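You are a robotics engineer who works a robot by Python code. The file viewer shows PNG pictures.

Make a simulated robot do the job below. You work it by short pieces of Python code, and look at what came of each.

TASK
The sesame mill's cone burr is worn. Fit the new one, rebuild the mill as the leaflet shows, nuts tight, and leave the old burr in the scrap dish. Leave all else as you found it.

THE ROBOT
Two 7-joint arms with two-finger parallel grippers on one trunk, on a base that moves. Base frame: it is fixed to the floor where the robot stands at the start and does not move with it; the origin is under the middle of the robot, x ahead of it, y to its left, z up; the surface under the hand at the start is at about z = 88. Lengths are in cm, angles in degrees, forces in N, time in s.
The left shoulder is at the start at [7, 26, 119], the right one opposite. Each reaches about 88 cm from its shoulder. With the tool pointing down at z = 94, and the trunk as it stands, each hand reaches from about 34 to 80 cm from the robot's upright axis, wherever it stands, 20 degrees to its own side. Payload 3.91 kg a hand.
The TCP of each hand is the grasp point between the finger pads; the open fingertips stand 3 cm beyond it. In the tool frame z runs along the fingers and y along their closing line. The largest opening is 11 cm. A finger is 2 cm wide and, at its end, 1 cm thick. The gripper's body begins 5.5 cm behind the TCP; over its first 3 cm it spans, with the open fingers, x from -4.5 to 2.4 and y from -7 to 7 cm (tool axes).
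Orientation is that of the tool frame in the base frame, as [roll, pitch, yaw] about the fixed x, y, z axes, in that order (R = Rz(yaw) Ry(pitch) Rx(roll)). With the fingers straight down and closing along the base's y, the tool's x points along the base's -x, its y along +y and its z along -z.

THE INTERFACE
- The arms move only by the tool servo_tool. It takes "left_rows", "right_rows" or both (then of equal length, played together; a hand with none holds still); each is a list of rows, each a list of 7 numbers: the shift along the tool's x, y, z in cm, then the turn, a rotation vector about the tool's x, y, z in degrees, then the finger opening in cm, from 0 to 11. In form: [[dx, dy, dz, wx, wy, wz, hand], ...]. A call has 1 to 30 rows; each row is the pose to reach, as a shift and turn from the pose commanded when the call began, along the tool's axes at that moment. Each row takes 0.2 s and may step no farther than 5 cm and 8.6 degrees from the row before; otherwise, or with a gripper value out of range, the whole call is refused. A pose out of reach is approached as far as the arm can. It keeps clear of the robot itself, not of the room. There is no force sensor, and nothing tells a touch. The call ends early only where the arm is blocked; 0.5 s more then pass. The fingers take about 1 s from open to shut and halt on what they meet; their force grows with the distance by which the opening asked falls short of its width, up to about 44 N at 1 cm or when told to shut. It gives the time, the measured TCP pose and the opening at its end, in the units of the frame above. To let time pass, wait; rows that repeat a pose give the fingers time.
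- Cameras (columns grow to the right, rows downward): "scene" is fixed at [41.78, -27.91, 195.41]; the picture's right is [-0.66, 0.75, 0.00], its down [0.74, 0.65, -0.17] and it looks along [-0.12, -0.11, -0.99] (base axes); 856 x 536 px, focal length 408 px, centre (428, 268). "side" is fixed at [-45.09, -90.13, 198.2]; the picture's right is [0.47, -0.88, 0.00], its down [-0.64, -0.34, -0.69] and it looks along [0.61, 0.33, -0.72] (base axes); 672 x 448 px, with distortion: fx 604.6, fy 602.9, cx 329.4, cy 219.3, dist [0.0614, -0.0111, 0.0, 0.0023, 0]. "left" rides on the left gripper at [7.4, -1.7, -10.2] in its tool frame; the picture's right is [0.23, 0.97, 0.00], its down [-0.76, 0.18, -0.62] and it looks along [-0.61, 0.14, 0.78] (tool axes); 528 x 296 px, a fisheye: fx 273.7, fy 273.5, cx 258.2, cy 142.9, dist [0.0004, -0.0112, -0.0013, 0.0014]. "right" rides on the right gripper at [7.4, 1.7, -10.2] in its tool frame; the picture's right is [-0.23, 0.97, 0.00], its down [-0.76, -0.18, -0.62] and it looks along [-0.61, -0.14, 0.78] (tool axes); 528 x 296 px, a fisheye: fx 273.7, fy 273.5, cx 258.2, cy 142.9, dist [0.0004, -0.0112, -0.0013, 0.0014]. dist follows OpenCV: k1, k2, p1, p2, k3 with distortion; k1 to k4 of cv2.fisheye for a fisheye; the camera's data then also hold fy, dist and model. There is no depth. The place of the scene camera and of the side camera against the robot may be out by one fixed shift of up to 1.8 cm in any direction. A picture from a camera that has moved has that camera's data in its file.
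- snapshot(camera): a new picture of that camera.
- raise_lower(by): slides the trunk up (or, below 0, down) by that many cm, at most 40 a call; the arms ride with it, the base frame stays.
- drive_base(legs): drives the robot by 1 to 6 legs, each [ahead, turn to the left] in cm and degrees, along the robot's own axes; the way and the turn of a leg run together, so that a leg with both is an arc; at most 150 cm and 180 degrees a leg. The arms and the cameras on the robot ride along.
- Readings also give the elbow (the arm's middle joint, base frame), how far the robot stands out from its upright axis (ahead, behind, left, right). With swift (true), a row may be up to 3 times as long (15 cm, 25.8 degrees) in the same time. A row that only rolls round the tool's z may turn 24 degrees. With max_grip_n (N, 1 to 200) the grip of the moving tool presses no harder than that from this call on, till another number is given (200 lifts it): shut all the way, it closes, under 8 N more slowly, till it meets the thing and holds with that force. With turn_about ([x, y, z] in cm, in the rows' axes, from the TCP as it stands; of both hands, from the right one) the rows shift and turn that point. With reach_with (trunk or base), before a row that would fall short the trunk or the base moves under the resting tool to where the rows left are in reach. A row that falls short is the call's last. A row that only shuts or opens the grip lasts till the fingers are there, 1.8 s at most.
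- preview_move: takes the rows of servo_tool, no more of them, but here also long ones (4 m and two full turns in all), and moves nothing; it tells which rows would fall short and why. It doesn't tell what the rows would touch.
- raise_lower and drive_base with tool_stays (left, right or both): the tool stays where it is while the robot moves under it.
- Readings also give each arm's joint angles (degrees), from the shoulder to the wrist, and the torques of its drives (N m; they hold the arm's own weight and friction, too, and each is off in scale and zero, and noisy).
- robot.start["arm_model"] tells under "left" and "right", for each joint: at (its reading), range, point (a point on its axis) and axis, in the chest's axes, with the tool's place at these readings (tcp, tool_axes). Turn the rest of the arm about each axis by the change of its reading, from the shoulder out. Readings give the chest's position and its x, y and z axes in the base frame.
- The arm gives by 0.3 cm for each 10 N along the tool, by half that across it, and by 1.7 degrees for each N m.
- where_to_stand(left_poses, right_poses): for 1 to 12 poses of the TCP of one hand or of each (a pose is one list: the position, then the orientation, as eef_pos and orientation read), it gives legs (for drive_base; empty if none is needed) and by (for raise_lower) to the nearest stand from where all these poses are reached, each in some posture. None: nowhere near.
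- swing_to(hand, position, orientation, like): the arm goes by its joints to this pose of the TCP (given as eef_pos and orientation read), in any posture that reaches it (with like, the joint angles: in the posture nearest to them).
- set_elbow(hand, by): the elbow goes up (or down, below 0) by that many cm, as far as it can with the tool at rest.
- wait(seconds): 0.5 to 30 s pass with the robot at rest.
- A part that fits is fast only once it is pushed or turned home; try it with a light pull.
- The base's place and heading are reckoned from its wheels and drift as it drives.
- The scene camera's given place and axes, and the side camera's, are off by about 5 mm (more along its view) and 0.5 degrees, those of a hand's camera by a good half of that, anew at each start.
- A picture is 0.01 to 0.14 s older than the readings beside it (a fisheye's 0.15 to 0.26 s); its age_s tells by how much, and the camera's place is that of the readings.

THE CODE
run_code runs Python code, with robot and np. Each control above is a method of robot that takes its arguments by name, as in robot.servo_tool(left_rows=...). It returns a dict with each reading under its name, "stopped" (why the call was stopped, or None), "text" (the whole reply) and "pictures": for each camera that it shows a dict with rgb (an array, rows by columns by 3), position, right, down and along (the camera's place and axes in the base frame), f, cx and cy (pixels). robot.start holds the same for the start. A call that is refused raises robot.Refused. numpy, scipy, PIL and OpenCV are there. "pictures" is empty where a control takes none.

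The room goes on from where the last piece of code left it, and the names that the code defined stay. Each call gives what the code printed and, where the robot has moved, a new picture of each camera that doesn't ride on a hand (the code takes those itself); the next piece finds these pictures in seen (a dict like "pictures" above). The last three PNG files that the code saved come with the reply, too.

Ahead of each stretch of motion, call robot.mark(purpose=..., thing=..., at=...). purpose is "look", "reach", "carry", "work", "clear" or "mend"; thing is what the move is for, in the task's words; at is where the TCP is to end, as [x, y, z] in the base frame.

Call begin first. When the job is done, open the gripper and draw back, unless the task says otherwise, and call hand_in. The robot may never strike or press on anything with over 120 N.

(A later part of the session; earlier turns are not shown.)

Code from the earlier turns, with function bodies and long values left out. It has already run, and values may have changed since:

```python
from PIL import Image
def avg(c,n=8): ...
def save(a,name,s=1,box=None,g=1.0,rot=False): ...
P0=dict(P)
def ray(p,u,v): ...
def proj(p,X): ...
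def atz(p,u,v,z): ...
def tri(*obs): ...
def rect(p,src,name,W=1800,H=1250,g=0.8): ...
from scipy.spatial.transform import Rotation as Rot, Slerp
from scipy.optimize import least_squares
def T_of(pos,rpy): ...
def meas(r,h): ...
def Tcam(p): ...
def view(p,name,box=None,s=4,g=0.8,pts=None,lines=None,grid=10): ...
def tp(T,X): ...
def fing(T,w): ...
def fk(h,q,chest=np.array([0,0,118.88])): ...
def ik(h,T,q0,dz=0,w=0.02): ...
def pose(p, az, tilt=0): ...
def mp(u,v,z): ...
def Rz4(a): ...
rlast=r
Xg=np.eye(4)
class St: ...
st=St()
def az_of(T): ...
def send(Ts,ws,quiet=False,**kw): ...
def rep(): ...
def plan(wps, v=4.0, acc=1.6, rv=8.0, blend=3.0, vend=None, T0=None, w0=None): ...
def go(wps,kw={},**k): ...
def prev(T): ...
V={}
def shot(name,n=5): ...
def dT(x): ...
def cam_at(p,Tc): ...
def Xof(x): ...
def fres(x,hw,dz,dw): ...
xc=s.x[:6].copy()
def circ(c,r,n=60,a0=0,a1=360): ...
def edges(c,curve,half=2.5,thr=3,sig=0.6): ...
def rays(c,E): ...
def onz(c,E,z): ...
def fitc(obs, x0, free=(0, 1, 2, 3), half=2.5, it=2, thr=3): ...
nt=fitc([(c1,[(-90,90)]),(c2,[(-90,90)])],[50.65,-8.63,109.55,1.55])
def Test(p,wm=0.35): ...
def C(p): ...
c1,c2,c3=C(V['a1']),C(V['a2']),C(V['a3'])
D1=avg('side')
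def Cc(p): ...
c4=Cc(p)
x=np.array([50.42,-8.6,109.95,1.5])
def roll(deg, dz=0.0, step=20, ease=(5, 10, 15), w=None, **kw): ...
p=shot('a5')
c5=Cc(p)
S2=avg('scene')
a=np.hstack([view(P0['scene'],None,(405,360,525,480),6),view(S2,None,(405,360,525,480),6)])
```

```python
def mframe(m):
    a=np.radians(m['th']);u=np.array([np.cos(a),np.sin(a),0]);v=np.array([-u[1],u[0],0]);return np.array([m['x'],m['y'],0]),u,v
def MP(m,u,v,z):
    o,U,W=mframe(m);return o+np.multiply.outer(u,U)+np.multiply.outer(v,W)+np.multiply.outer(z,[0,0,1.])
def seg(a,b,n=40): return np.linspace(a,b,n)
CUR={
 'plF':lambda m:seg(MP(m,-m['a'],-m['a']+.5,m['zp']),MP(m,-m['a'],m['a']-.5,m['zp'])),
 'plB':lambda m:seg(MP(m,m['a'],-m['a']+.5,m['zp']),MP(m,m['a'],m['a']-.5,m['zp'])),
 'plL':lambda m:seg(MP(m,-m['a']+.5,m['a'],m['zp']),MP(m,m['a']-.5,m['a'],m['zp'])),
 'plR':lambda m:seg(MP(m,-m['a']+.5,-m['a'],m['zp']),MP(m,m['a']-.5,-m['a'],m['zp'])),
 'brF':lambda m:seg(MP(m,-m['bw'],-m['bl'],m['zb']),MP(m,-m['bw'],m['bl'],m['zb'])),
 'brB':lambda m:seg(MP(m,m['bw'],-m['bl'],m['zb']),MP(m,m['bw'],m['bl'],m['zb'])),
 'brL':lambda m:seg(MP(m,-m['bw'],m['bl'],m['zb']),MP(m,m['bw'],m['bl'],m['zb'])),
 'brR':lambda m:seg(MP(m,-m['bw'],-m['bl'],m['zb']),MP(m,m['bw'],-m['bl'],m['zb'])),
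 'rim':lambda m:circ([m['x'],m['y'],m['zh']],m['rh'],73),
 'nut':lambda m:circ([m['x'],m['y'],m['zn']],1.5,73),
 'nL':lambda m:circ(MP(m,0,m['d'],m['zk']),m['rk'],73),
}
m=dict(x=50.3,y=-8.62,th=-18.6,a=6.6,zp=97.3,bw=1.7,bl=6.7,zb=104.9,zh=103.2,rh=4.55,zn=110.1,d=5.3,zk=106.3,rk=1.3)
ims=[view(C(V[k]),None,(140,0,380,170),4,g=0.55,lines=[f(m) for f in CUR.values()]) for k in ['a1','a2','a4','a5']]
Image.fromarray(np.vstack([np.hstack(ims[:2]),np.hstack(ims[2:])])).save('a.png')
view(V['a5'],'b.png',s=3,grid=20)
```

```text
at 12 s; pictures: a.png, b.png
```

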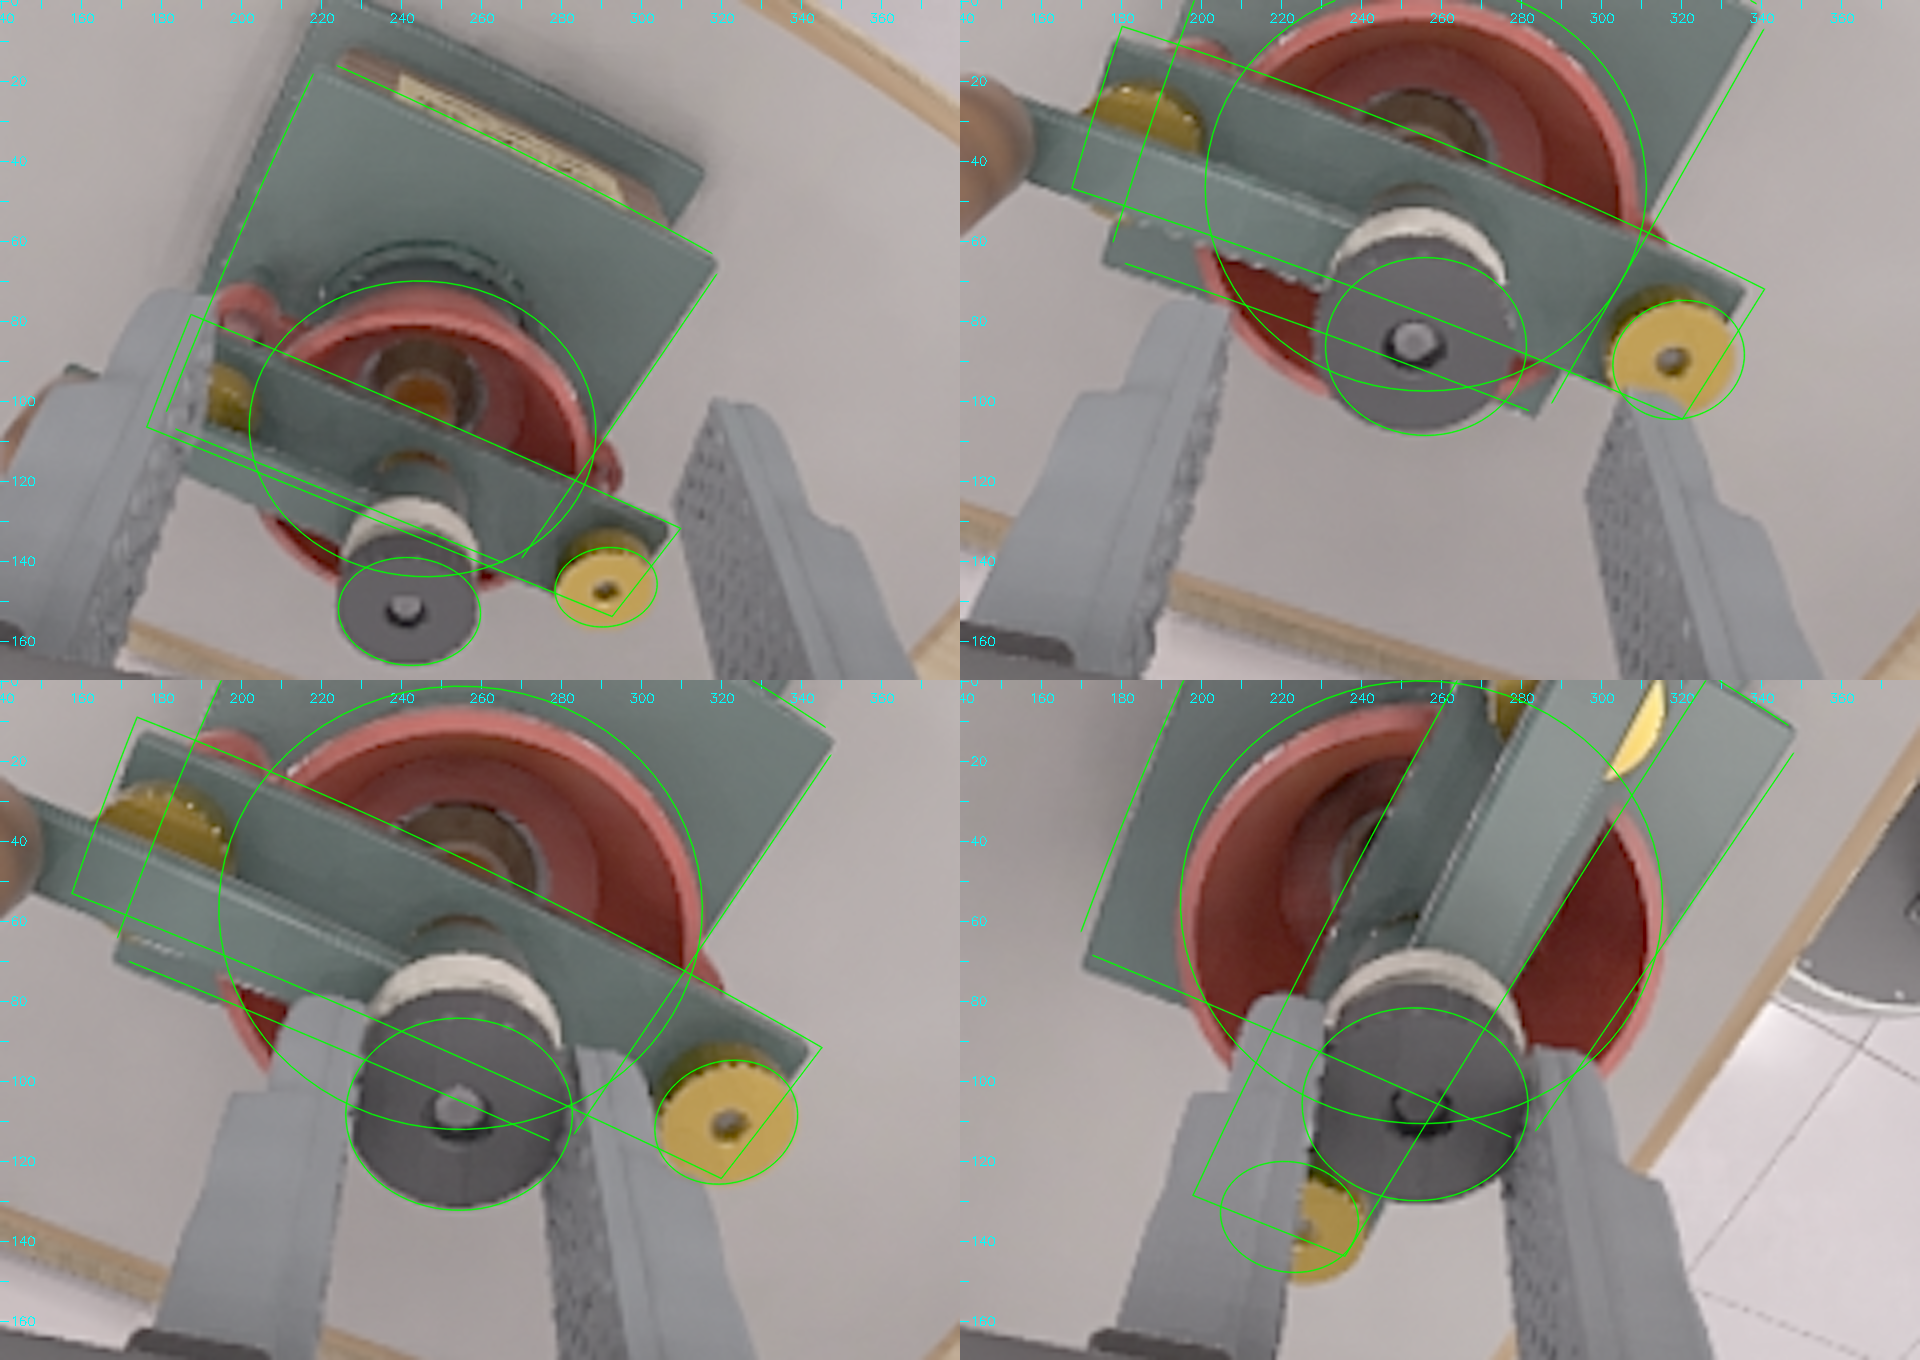

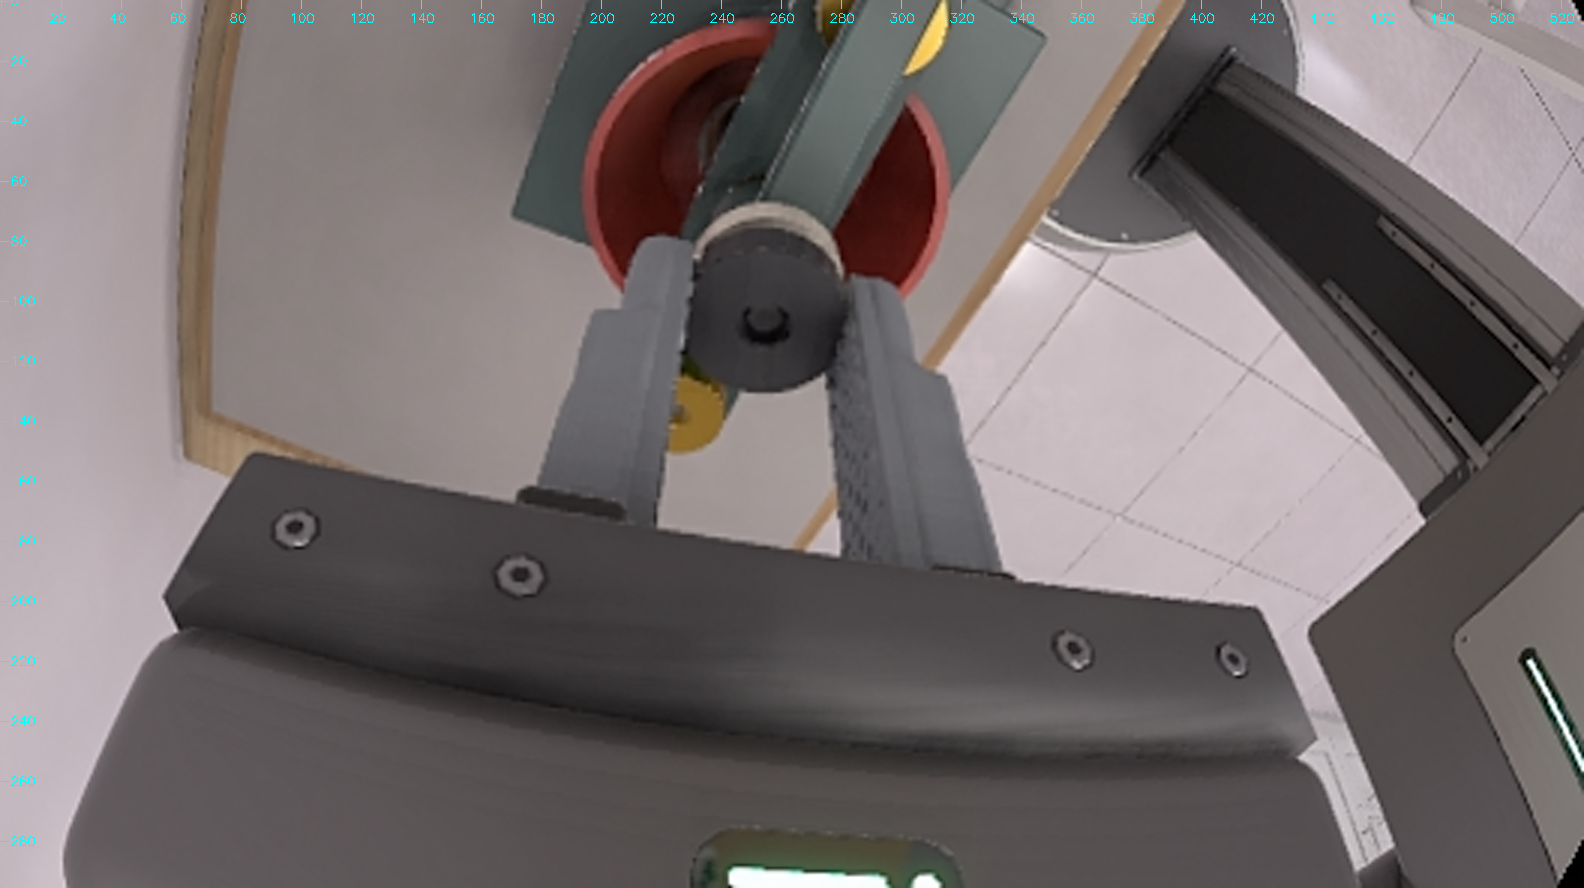

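```python
m.update(zh=104.2,rh=4.4,bl=6.4,zb=105.2,bw=1.6,rk=1.25,zp=97.3,a=6.55,d=5.25,zk=106.4)
def sub(cv,a,b):
    n=len(cv)-1
    i=np.arange(int(round(a*n)),int(round(b*n))+1)
    return cv[i%n] if a<0 or b>1 else cv[i]
def dist_curve(q,E):
    A=q[:-1];B=q[1:]-q[:-1];L2=(B*B).sum(1)
    t=np.clip(((E[:,None]-A)*B).sum(2)/L2,0,1);d=E[:,None]-A-t[...,None]*B
    j=(d*d).sum(2).argmin(1);i=np.arange(len(E))
    e=E-A[j];return (e[:,0]*B[j,1]-e[:,1]*B[j,0])/np.sqrt(L2[j])
A_=lambda a,b:(a/360,b/360)
OB={'a1':[('plL',0,.38),('nut',*A_(-90,90)),('nL',*A_(-30,110)),('rim',*A_(-62,-45)),('rim',*A_(18,32)),('brB',.68,.78)],
    'a2':[('plL',0.02,.4),('plL',.88,1),('plB',.88,1),('plB',0,.15),('nut',*A_(-90,90)),('nL',*A_(-20,-5)),('nL',*A_(70,200)),('rim',*A_(-80,-35)),('rim',*A_(22,45)),('rim',*A_(100,230)),('brB',.66,.76)],
    'a4':[('plL',0,.4),('plB',0,.2),('nut',*A_(-50,50)),('nL',*A_(20,200)),('rim',*A_(-75,-55)),('rim',*A_(100,230))],
    'a5':[('plF',0,.4),('plB',.5,1),('plL',.8,1),('plR',0,.12),('nut',*A_(45,140)),('nL',*A_(110,200)),('rim',*A_(-60,35)),('rim',*A_(125,220))]}
PT={}
def BA(m,keys,OB,PT={},sp=0.06,sr=0.15,half=(3.5,2,1.5),fixcam=False,show=None):
    global xc
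    views=list(OB);m=dict(m);dv={k:np.zeros(6) for k in views};xf=np.r_[xc,-0.04,0,0]
    base={k:Test(V[k]) for k in views}
    for hf in half:
        E={k:[(n,edges(cam_at(V[k],base[k]@dT(dv[k])@Xof(xf[:6])),sub(CUR[n](m),a,b),hf,4)) for n,a,b in OB[k]] for k in views}
        def unp(y):
            mm=dict(m);mm.update(zip(keys,y[:len(keys)]));y=y[len(keys):]
            return mm,y[:9],{k:y[9+6*i:15+6*i] for i,k in enumerate(views)}
        def f(y):
            mm,x9,dd=unp(y);r=[]
            cur={n:CUR[n](mm) for n in set(n for k in views for n,_ in E[k])}
            for k in views:
                c=cam_at(V[k],base[k]@dT(dd[k])@Xof(x9[:6]))
                for n,e in E[k]:
                    if len(e): r.append(dist_curve(proj(c,cur[n]),e)/(0.25*np.sqrt(max(1,len(e)/4))))
                for fn,u,v in PT.get(k,[]): r.append((proj(c,fn(mm))[0]-[u,v])/0.5)
                r+= [dd[k][:3]/sp,dd[k][3:]/sr]
            if fixcam: r+=[(x9[:6]-xc)/1e-3,x9[6:]]
            else: r+=[fres(x9[:6],1+x9[6],x9[7],x9[8])/0.6,x9[:3]/0.25,x9[3:6]/0.3,x9[6:]/0.05]
            return np.concatenate(r)
        s=least_squares(f,np.r_[[m[k] for k in keys],xf,np.concatenate([dv[k] for k in views])],loss='soft_l1')
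        m,xf,dv=unp(s.x)
    cov=np.linalg.pinv(s.jac.T@s.jac);sd=np.sqrt(np.diag(cov))
    print({k:(round(m[k],2),round(sd[i],2)) for i,k in enumerate(keys)});print('cam',xf,sd[len(keys):len(keys)+6],'cost',s.cost)
    cams={}
    for k in views:
        Tk=base[k]@dT(dv[k]);cams[k]=cam_at(V[k],Tk@Xof(xf[:6]));print(k,'dv',dv[k],'TCP-cmd',Tk[:3,3]-V[k]['Tcmd'][:3,3])
    if show:
        ims=[]
        for k in views[-4:]:
            a=view(cams[k],None,show,4,g=0.55,lines=[sub(CUR[n](m),a,b) for n,a,b in OB[k]])
            ims.append(a)
        while len(ims)%2: ims.append(ims[0]*0)
        Image.fromarray(np.vstack([np.hstack(ims[i:i+2]) for i in range(0,len(ims),2)])).save('a.png')
    return m,xf,cams
m1,xf,cams=BA(m,['x','y','th','a','zp','zh','rh','zn','d','zk','rk','bw'],OB,show=(140,0,380,170))
```

```text
{'x': (np.float64(50.28), np.float64(0.05)), 'y': (np.float64(-8.65), np.float64(0.04)), 'th': (np.float64(-17.74), np.float64(0.25)), 'a': (np.float64(6.4), np.float64(0.06)), 'zp': (np.float64(97.97), np.float64(0.2)), 'zh': (np.float64(103.98), np.float64(0.12)), 'rh': (np.float64(4.32), np.float64(0.03)), 'zn': (np.float64(110.09), np.float64(0.08)), 'd': (np.float64(5.3), np.float64(0.04)), 'zk': (np.float64(106.51), np.float64(0.1)), 'rk': (np.float64(1.24), np.float64(0.01)), 'bw': (np.float64(1.62), np.float64(0.05))}
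cam [ 0.136  0.1   -0.244 -0.379 -0.044 -0.032 -0.036  0.019  0.018] [0.048 0.042 0.073 0.101 0.183 0.158] cost 109.4927764225836
a1 dv [-0.006 -0.002  0.018 -0.008  0.079 -0.024] TCP-cmd [-0.128 -0.032  0.074]
a2 dv [ 0.006  0.146 -0.003 -0.018  0.057 -0.21 ] TCP-cmd [-0.075  0.004 -0.013]
a4 dv [ 0.027 -0.031 -0.071 -0.009 -0.051 -0.027] TCP-cmd [-0.077 -0.086 -0.046]
a5 dv [ 0.029 -0.022  0.081 -0.019 -0.069  1.62 ] TCP-cmd [-0.169  0.124 -0.142]
at 12 s; pictures: a.png
```

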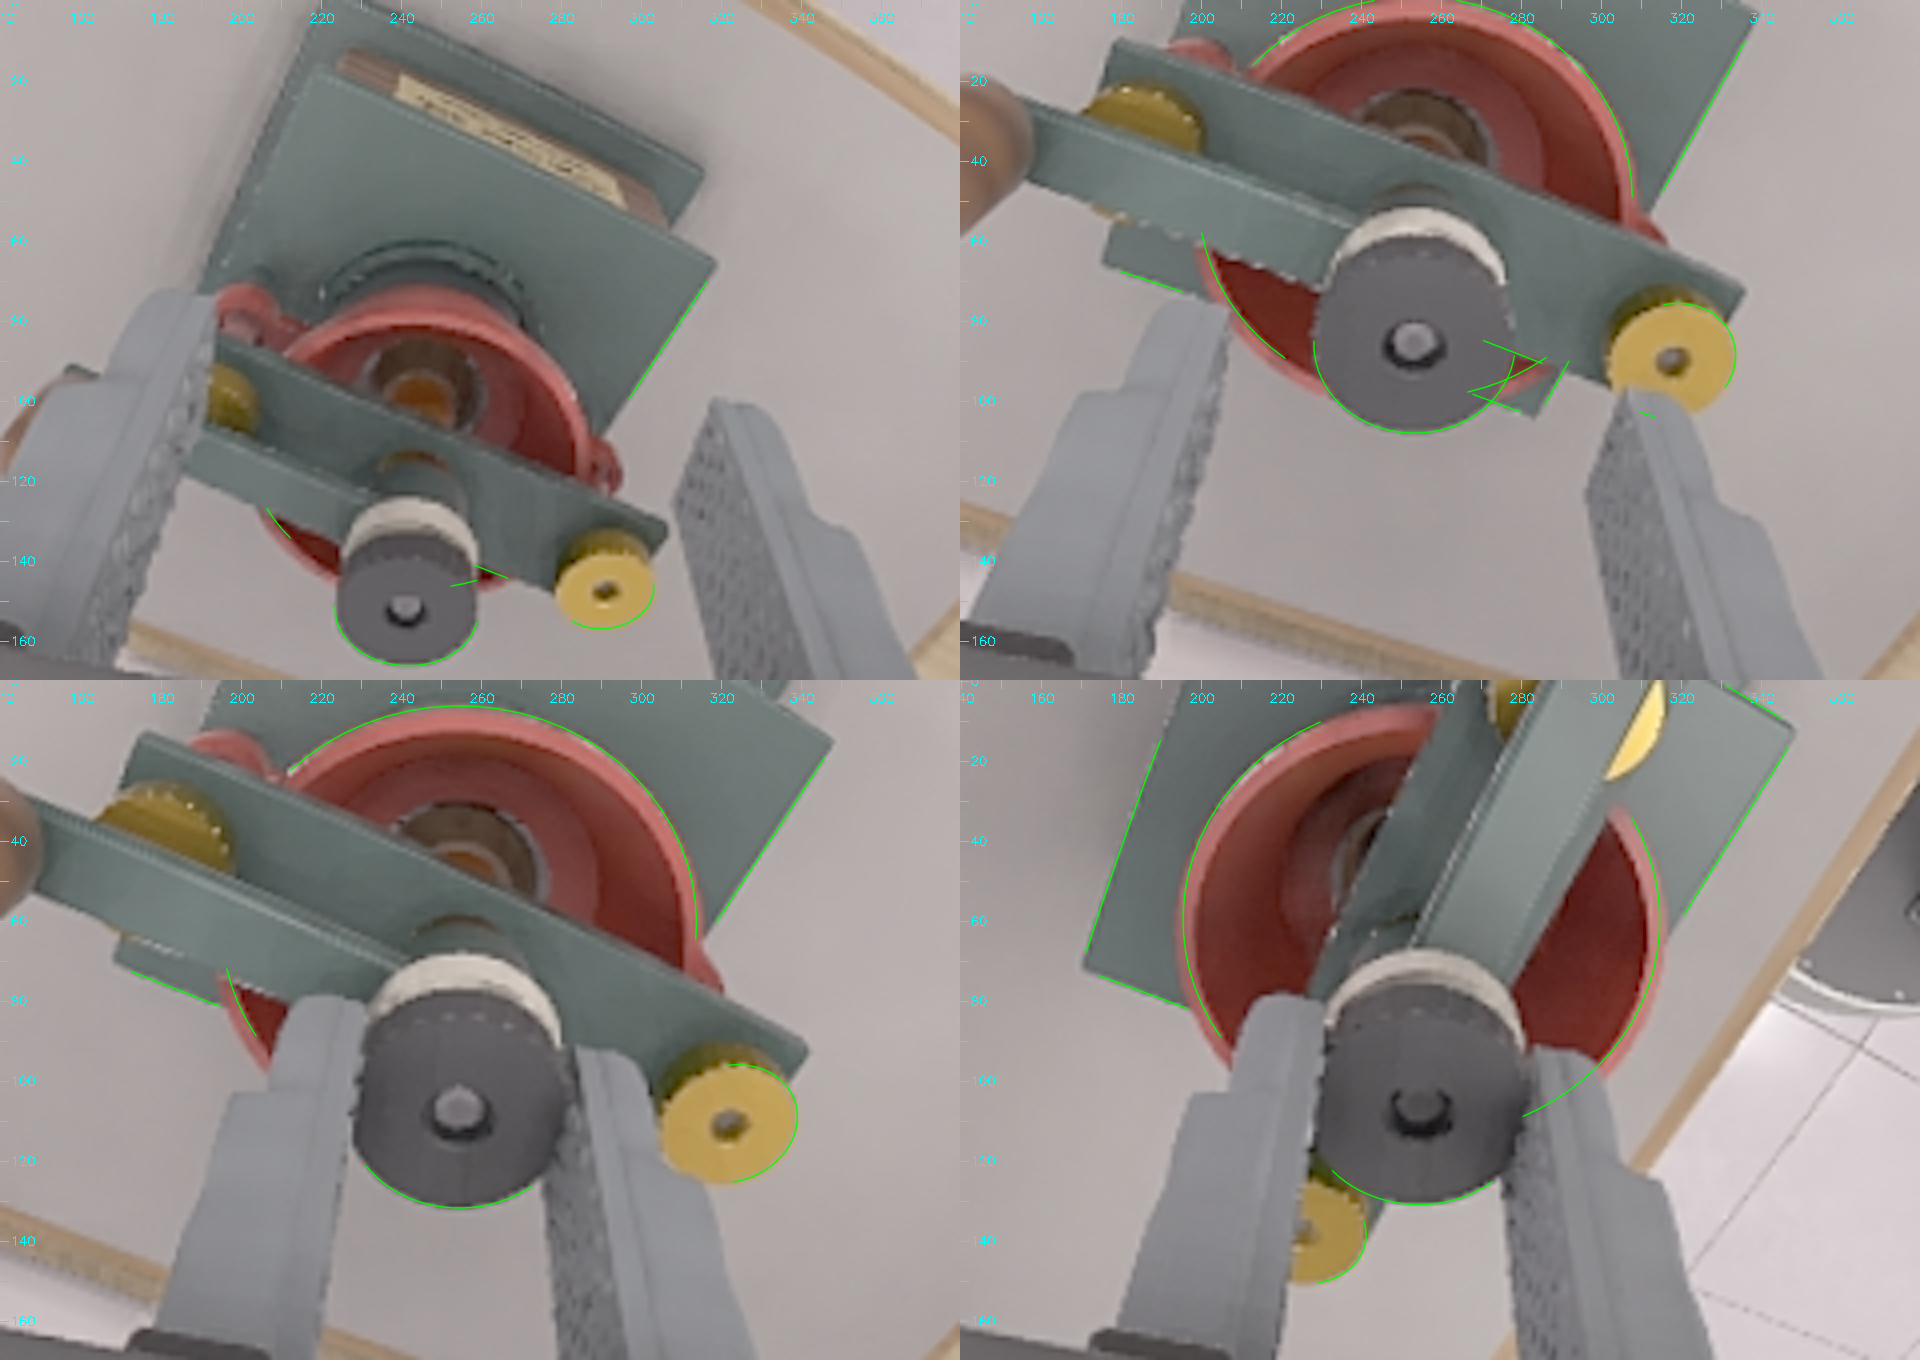

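```python
xc=np.array([0.14,0.15,-0.25,-0.2,-0.05,0.03])
def screw(N,az0,az1,z0,z1,off=(0,0),step=20,ease=(5,10,15),w=None,**kw):
    tot=abs(az1-az0);e=[x for x in ease if x<step]
    while 2*sum(e)>tot and e: e=e[:-1]
    rest=tot-2*sum(e);n=int(np.ceil(rest/step-1e-9));steps=e+([rest/n]*n if n>0 else [])+e[::-1]
    f=np.cumsum(steps)/np.sum(steps);Ts=[]
    for t in f:
        T=pose([N[0],N[1],z0+(z1-z0)*t],az0+(az1-az0)*t)@dT([-off[0],-off[1],0,0,0,0]);Ts.append(T)
    return send(Ts,[st.w if w is None else w]*len(Ts),**kw)
def settle(t=0.5):
    st.r=robot.wait(seconds=t);st.log.append((st.T.copy(),st.r))
try:
    screw([50.35,-8.6],-94,140,112.15,112.35,off=(0.1,0))
except robot.Refused as e: print('refused',e)
settle();rep()
p=shot('a6');c=C(p)
view(c,'a.png',(140,0,380,170),6,g=0.55,lines=[circ([50.28,-8.63,110.09],1.5)]+fing(st.T,p['w']))
D2=avg('side')
a=np.hstack([view(D1,None,(195,95,250,135),12,g=0.6),view(D2,None,(195,95,250,135),12,g=0.6)]);Image.fromarray(a).save('b.png')
```

```text
t 15.7 cmd [ 50.427  -8.664 112.35 ] az 140.0 err [-0.057 -0.166 -0.35 ] rot [-0.   0.2  0.1] w 2.81 q [129.4, 13.6, -112.6, 100.6, -70.8, 35.3, 157.7] tq [22.23, 1.94, 7.82, -5.89, -0.15, -0.05, -0.13]
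t 16.2 cmd [ 50.427  -8.664 112.35 ] az 140.0 err [-0.057 -0.166 -0.35 ] rot [-0.1  0.1  0.1] w 2.81 q [129.4, 13.6, -112.6, 100.6, -70.8, 35.3, 157.7] tq [22.21, 2.26, 7.7, -5.8, -0.13, -0.02, -0.17]
a6 camTCP-cmd [-0.012 -0.095 -0.179] rot [0.009 0.146 0.088]
at 16 s; pictures: scene, side, a.png, b.png
```

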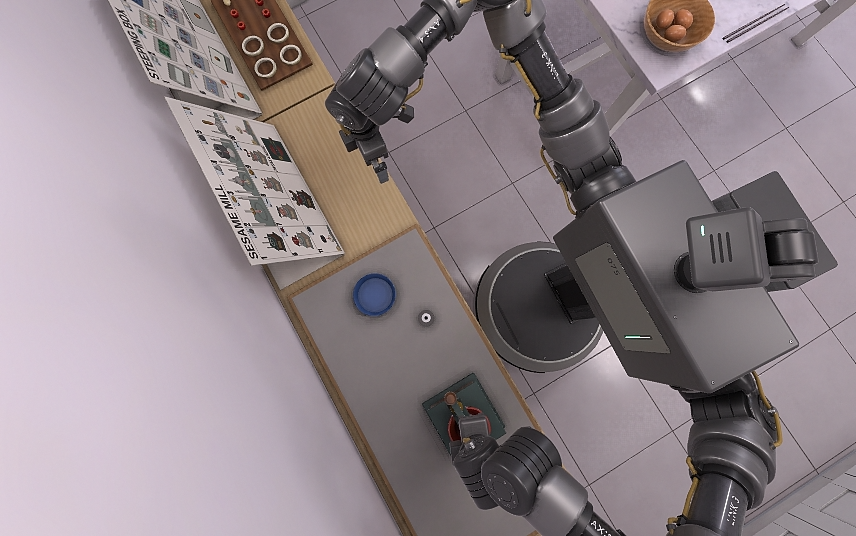

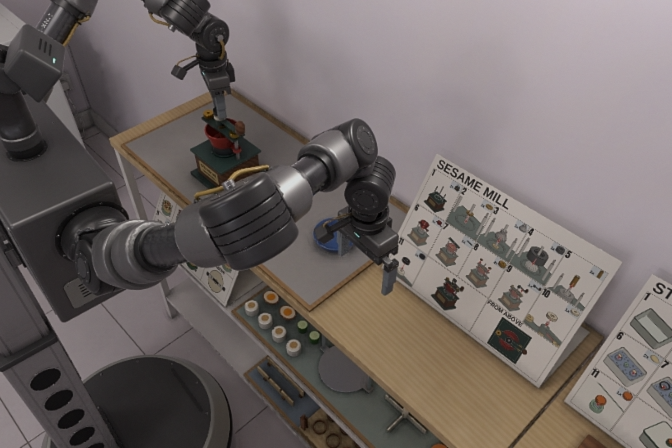

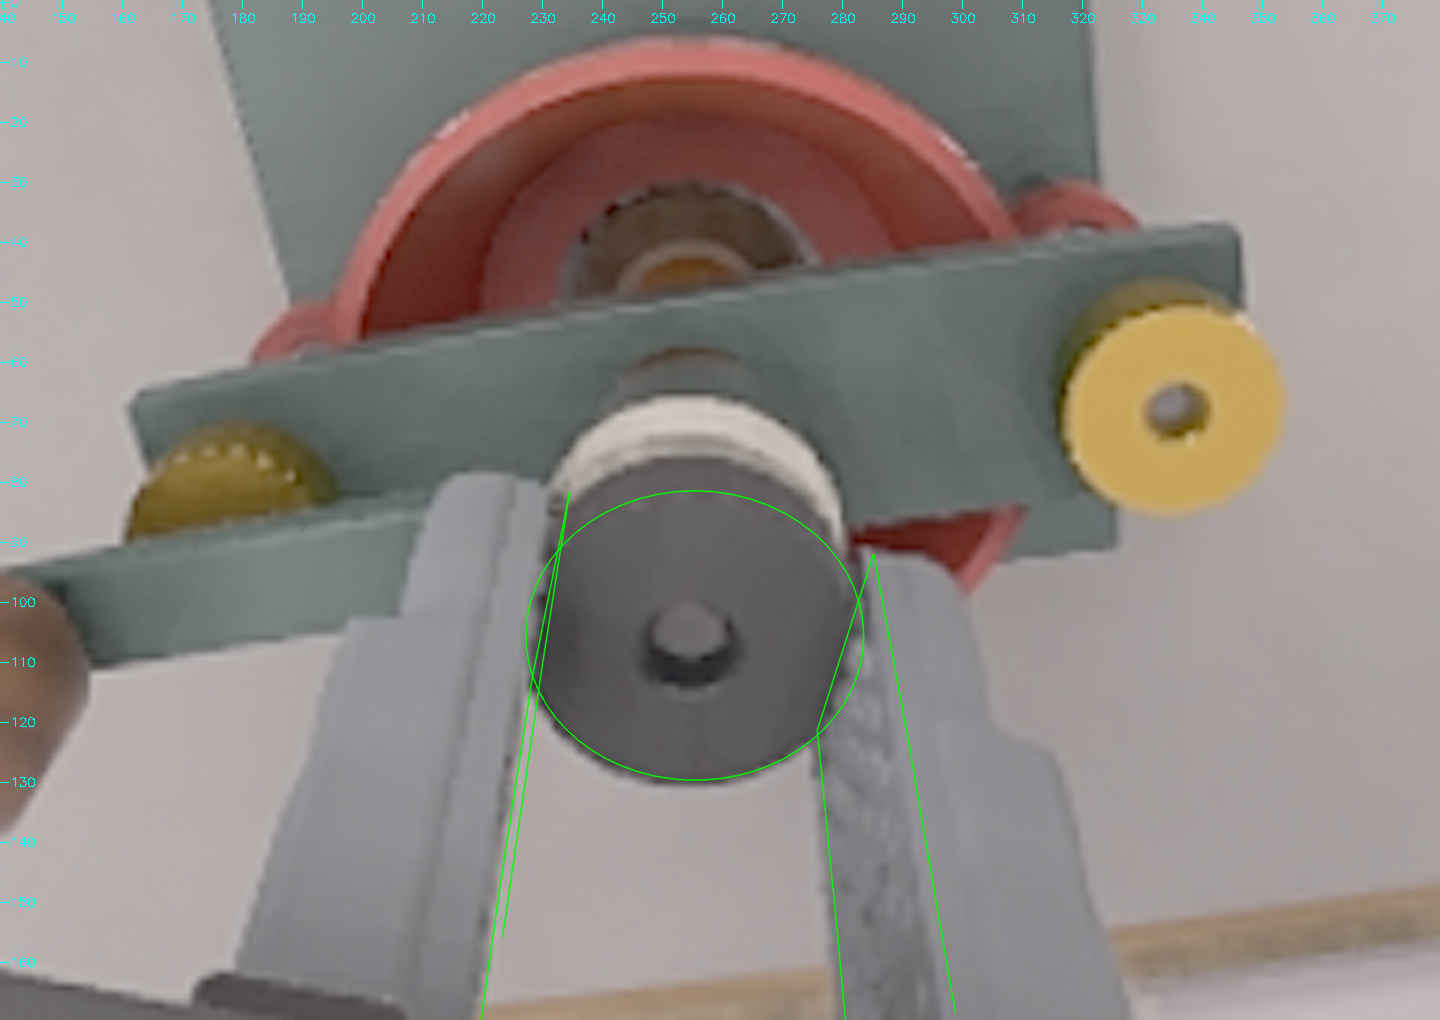

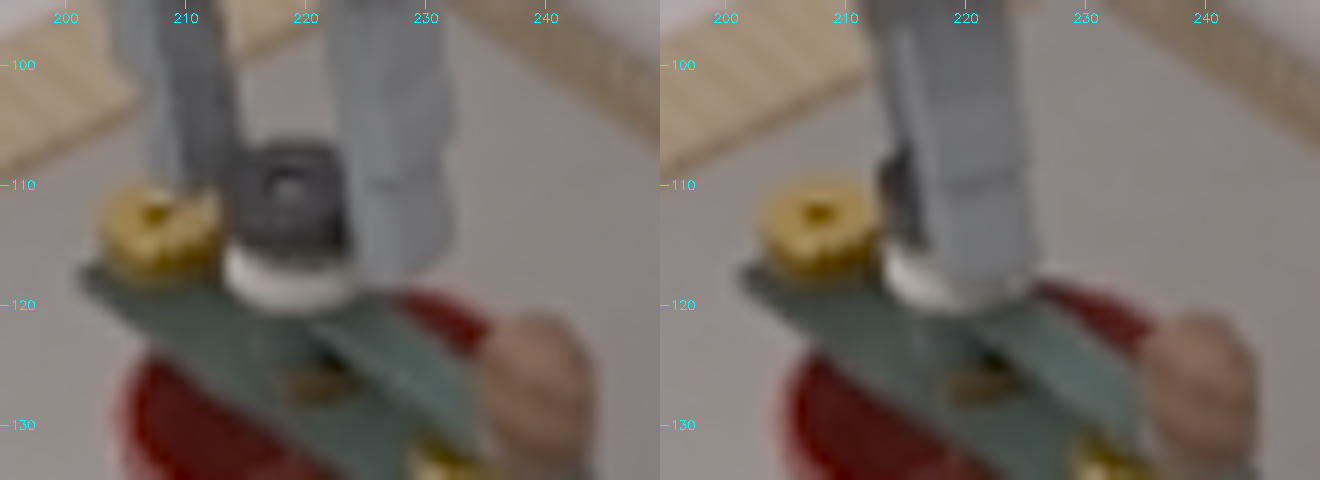

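```python
NS=[50.35,-8.62]
def grip(w=0.0,f=None,quiet=True):
    kw={} if f is None else dict(max_grip_n=f)
    return send([st.T.copy()],[w],quiet=quiet,**kw)
grip(4.0)
screw(NS,140,-188,112.35,112.2,step=23.5,ease=(8,16))
grip(0,25,False)
screw(NS,-188,147,112.2,112.5,step=22,ease=(7,14))
settle();
p=shot('a7');c=C(p)
def mont(ks,box,s,name,g=0.55,lines=None):
    ims=[view(C(V[k]),None,box,s,g=g,lines=lines) for k in ks]
    Image.fromarray(np.hstack(ims)).save(name)
mont(['a4','a6','a7'],(220,50,290,140),8,'a.png')
```

```text
t 21.1 cmd [ 50.35  -8.62 112.2 ] az 172.0 err [-0.01 -0.11 -0.1 ] rot [ 0.001 -0.2    0.3  ] w 3.97 q [139.7, 8.7, -130.4, 103.6, -48.8, 40.8, -163.4] tq [17.78, 1.68, 4.37, -5.64, 0.18, 0.09, -0.14]
t 22.4 cmd [ 50.35  -8.62 112.2 ] az 172.0 err [ 0.04 -0.12 -0.05] rot [ 0.001 -0.2    0.3  ] w 2.82 q [139.7, 8.6, -130.4, 103.5, -48.8, 40.9, -163.5] tq [16.48, 1.83, 4.5, -6.16, 0.2, 0.1, -0.15]
t 26.4 cmd [ 50.35  -8.62 112.5 ] az 147.0 err [-0.08 -0.09 -0.16] rot [-0.1  0.3  0. ] w 2.79 q [129.6, 13.6, -112.6, 100.6, -70.9, 35.6, 164.8] tq [21.03, 2.16, 7.53, -6.27, 0.23, -0.11, -0.12]
a7 camTCP-cmd [-0.083 -0.149 -0.109] rot [-0.075  0.168 -0.063]
at 27 s; pictures: scene, side, a.png
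```

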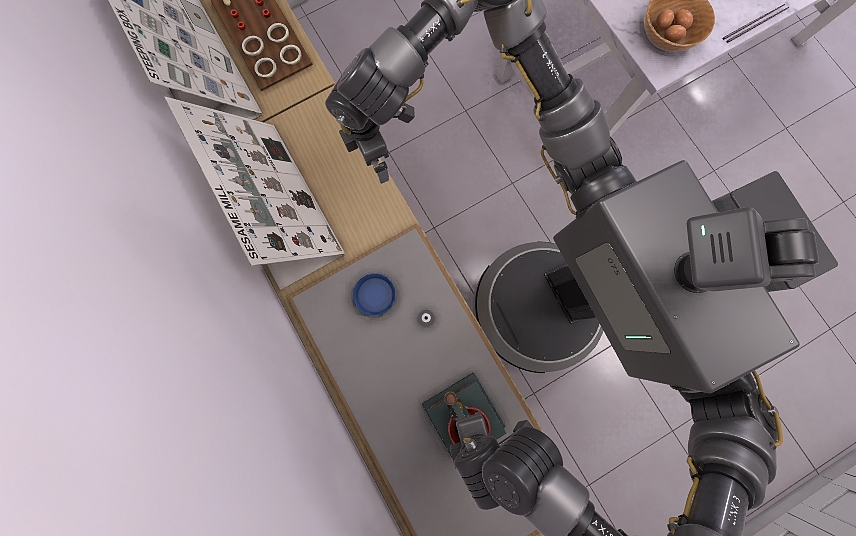

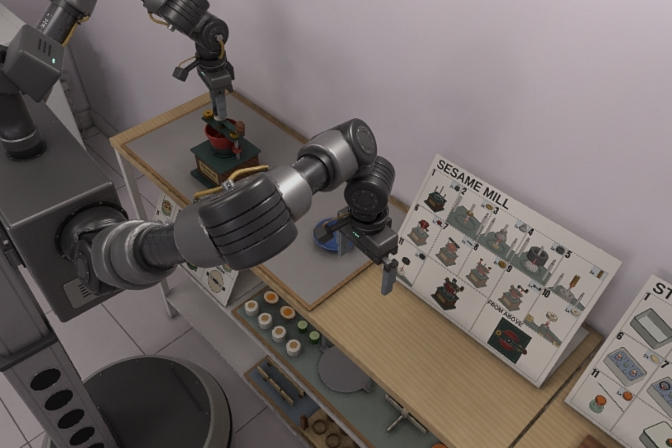

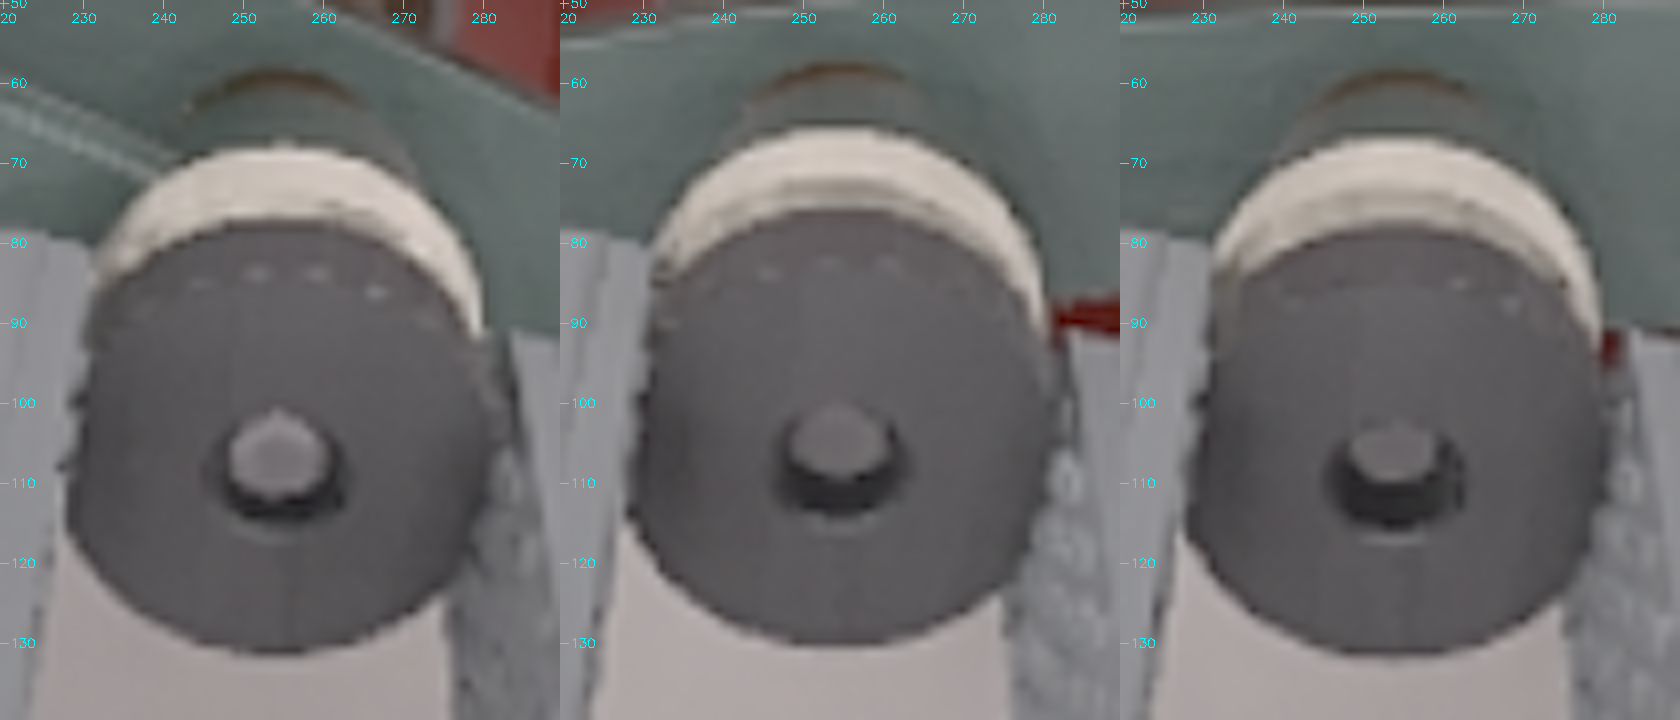

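```python
send([pose([NS[0],NS[1],112.75],147)]*2,[0,0])
p=shot('a8')
mont(['a6','a7','a8'],(220,50,290,140),8,'a.png')
```

```text
t 27.4 cmd [ 50.35  -8.62 112.75] az 147.0 err [-0.08 -0.09 -0.41] rot [-0.3    0.199  0.201] w 2.79 q [129.6, 13.5, -112.6, 100.6, -71.0, 35.6, 164.7] tq [23.4, 3.4, 8.59, -7.15, 0.15, -0.52, -0.16]
a8 camTCP-cmd [-0.082 -0.151 -0.362] rot [-0.153  0.202 -0.014]
at 27 s; pictures: scene, side, a.png
```

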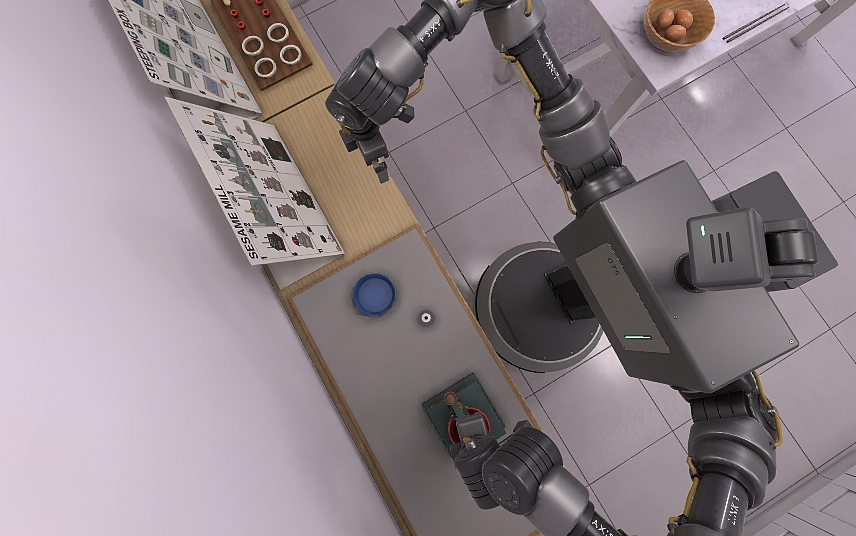

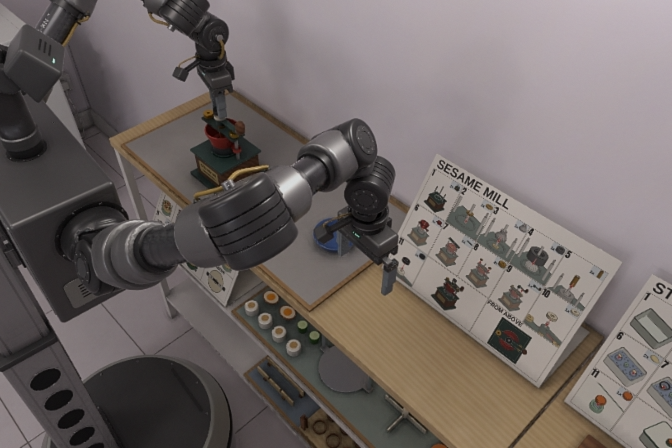

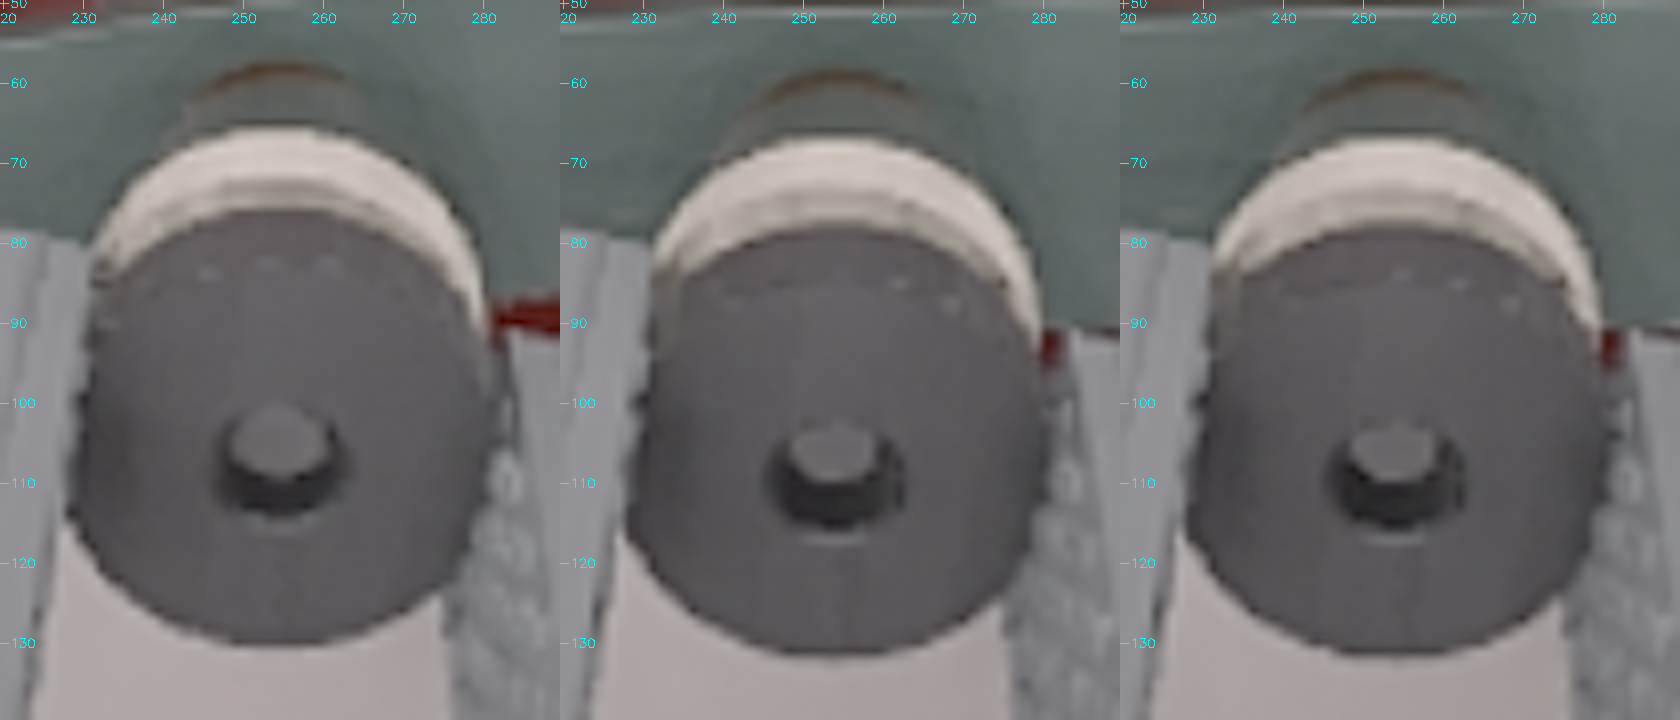

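```python
send([pose([NS[0],NS[1],112.45],147)],[4.0],quiet=True);grip(4.0)
screw(NS,147,-188,112.45,112.32,step=23.5,ease=(8,16),quiet=True)
grip(0,25,False)
screw(NS,-188,147,112.32,112.8,step=22,ease=(7,14))
p=shot('a9')
mont(['a6','a8','a9'],(220,50,290,140),8,'a.png')
```

```text
t 33.6 cmd [ 50.35  -8.62 112.32] az 172.0 err [ 0.13 -0.06 -0.08] rot [-0.2   -0.101  0.3  ] w 2.89 q [140.4, 8.0, -131.6, 103.3, -47.5, 41.6, -163.3] tq [17.29, 2.43, 4.55, -5.91, 0.25, -0.11, -0.14]
t 37.6 cmd [ 50.35  -8.62 112.8 ] az 147.0 err [ 0.01 -0.03 -0.35] rot [-0.3    0.099  0.3  ] w 2.88 q [129.7, 13.6, -112.3, 100.6, -71.4, 35.6, 164.5] tq [21.73, 2.61, 7.89, -6.43, -0.1, 0.02, -0.12]
a9 camTCP-cmd [-0.011 -0.168 -0.276] rot [-0.227  0.024  0.237]
at 38 s; pictures: scene, side, a.png
```

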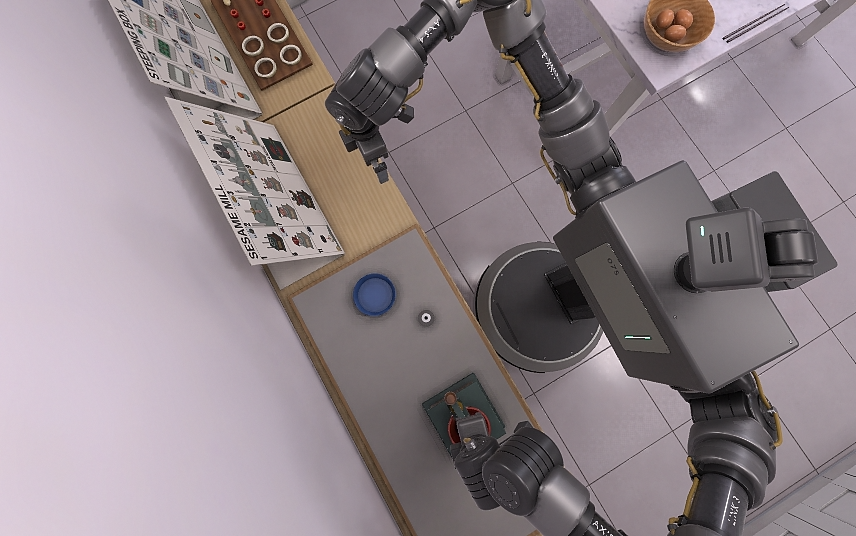

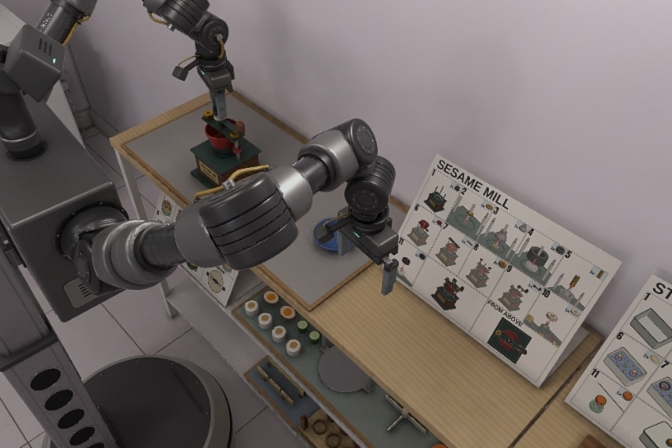

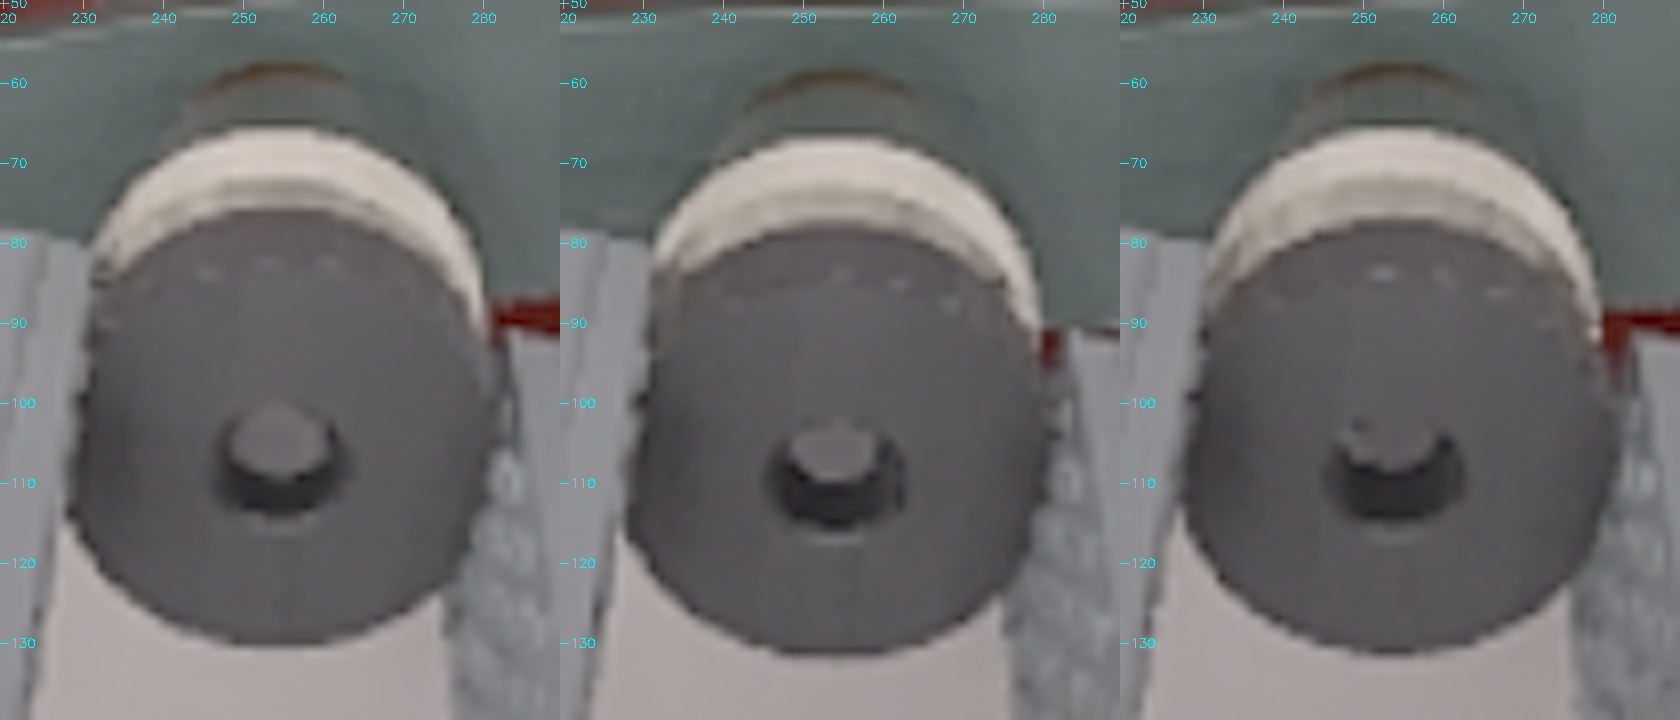

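```python
def zerr():
    p=robot.snapshot(camera='left')['pictures']['left'];A=Tcam(p)@np.linalg.inv(Xg)
    return 0.5*(A[2,3]+meas(st.r,'left')[2,3]+0.1)-st.T[2,3]
def stroke_off(N,zg,w_open=4.0,a0=-188,a1=147,f=25,lift=0.48):
    send([pose([N[0],N[1],zg+0.1],a1)],[w_open],quiet=True);grip(w_open)
    screw(N,a1,a0,zg+0.1,zg,step=23.5,ease=(8,16),quiet=True)
    grip(0,f)
    screw(N,a0,a1,zg,zg+lift,step=22,ease=(7,14))
    e=zerr();print('zerr',e);return e
zg=112.32;ks=['a9']
for i in range(2):
    zg+=0.12
    e=stroke_off(NS,zg);shot('b%d'%i);ks.append('b%d'%i)
    if e>-0.15: break
mont(ks,(220,50,290,140),8,'a.png')
```

```text
t 47.7 cmd [ 50.35  -8.62 112.92] az 147.0 err [-0.04 -0.09 -0.38] rot [-0.1  0.1 -0.2] w 2.89 q [129.8, 13.7, -112.1, 100.5, -71.5, 35.8, 164.8] tq [21.98, 2.72, 7.81, -7.18, 0.03, -0.49, -0.12]
zerr -0.30280461133217784
b0 camTCP-cmd [-0.141 -0.093 -0.326] rot [ 0.038  0.034 -0.349]
t 58.1 cmd [ 50.35  -8.62 113.04] az 147.0 err [ 0.05  0.07 -0.13] rot [-0.3    0.199  0.201] w 2.76 q [130.6, 13.4, -112.9, 100.0, -71.0, 36.7, 164.2] tq [18.16, 0.79, 6.18, -5.25, 0.06, 0.05, -0.2]
zerr -0.06895357127986301
b1 camTCP-cmd [ 0.035  0.005 -0.108] rot [-0.175  0.175 -0.055]
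at 58 s; pictures: scene, side, a.png
```

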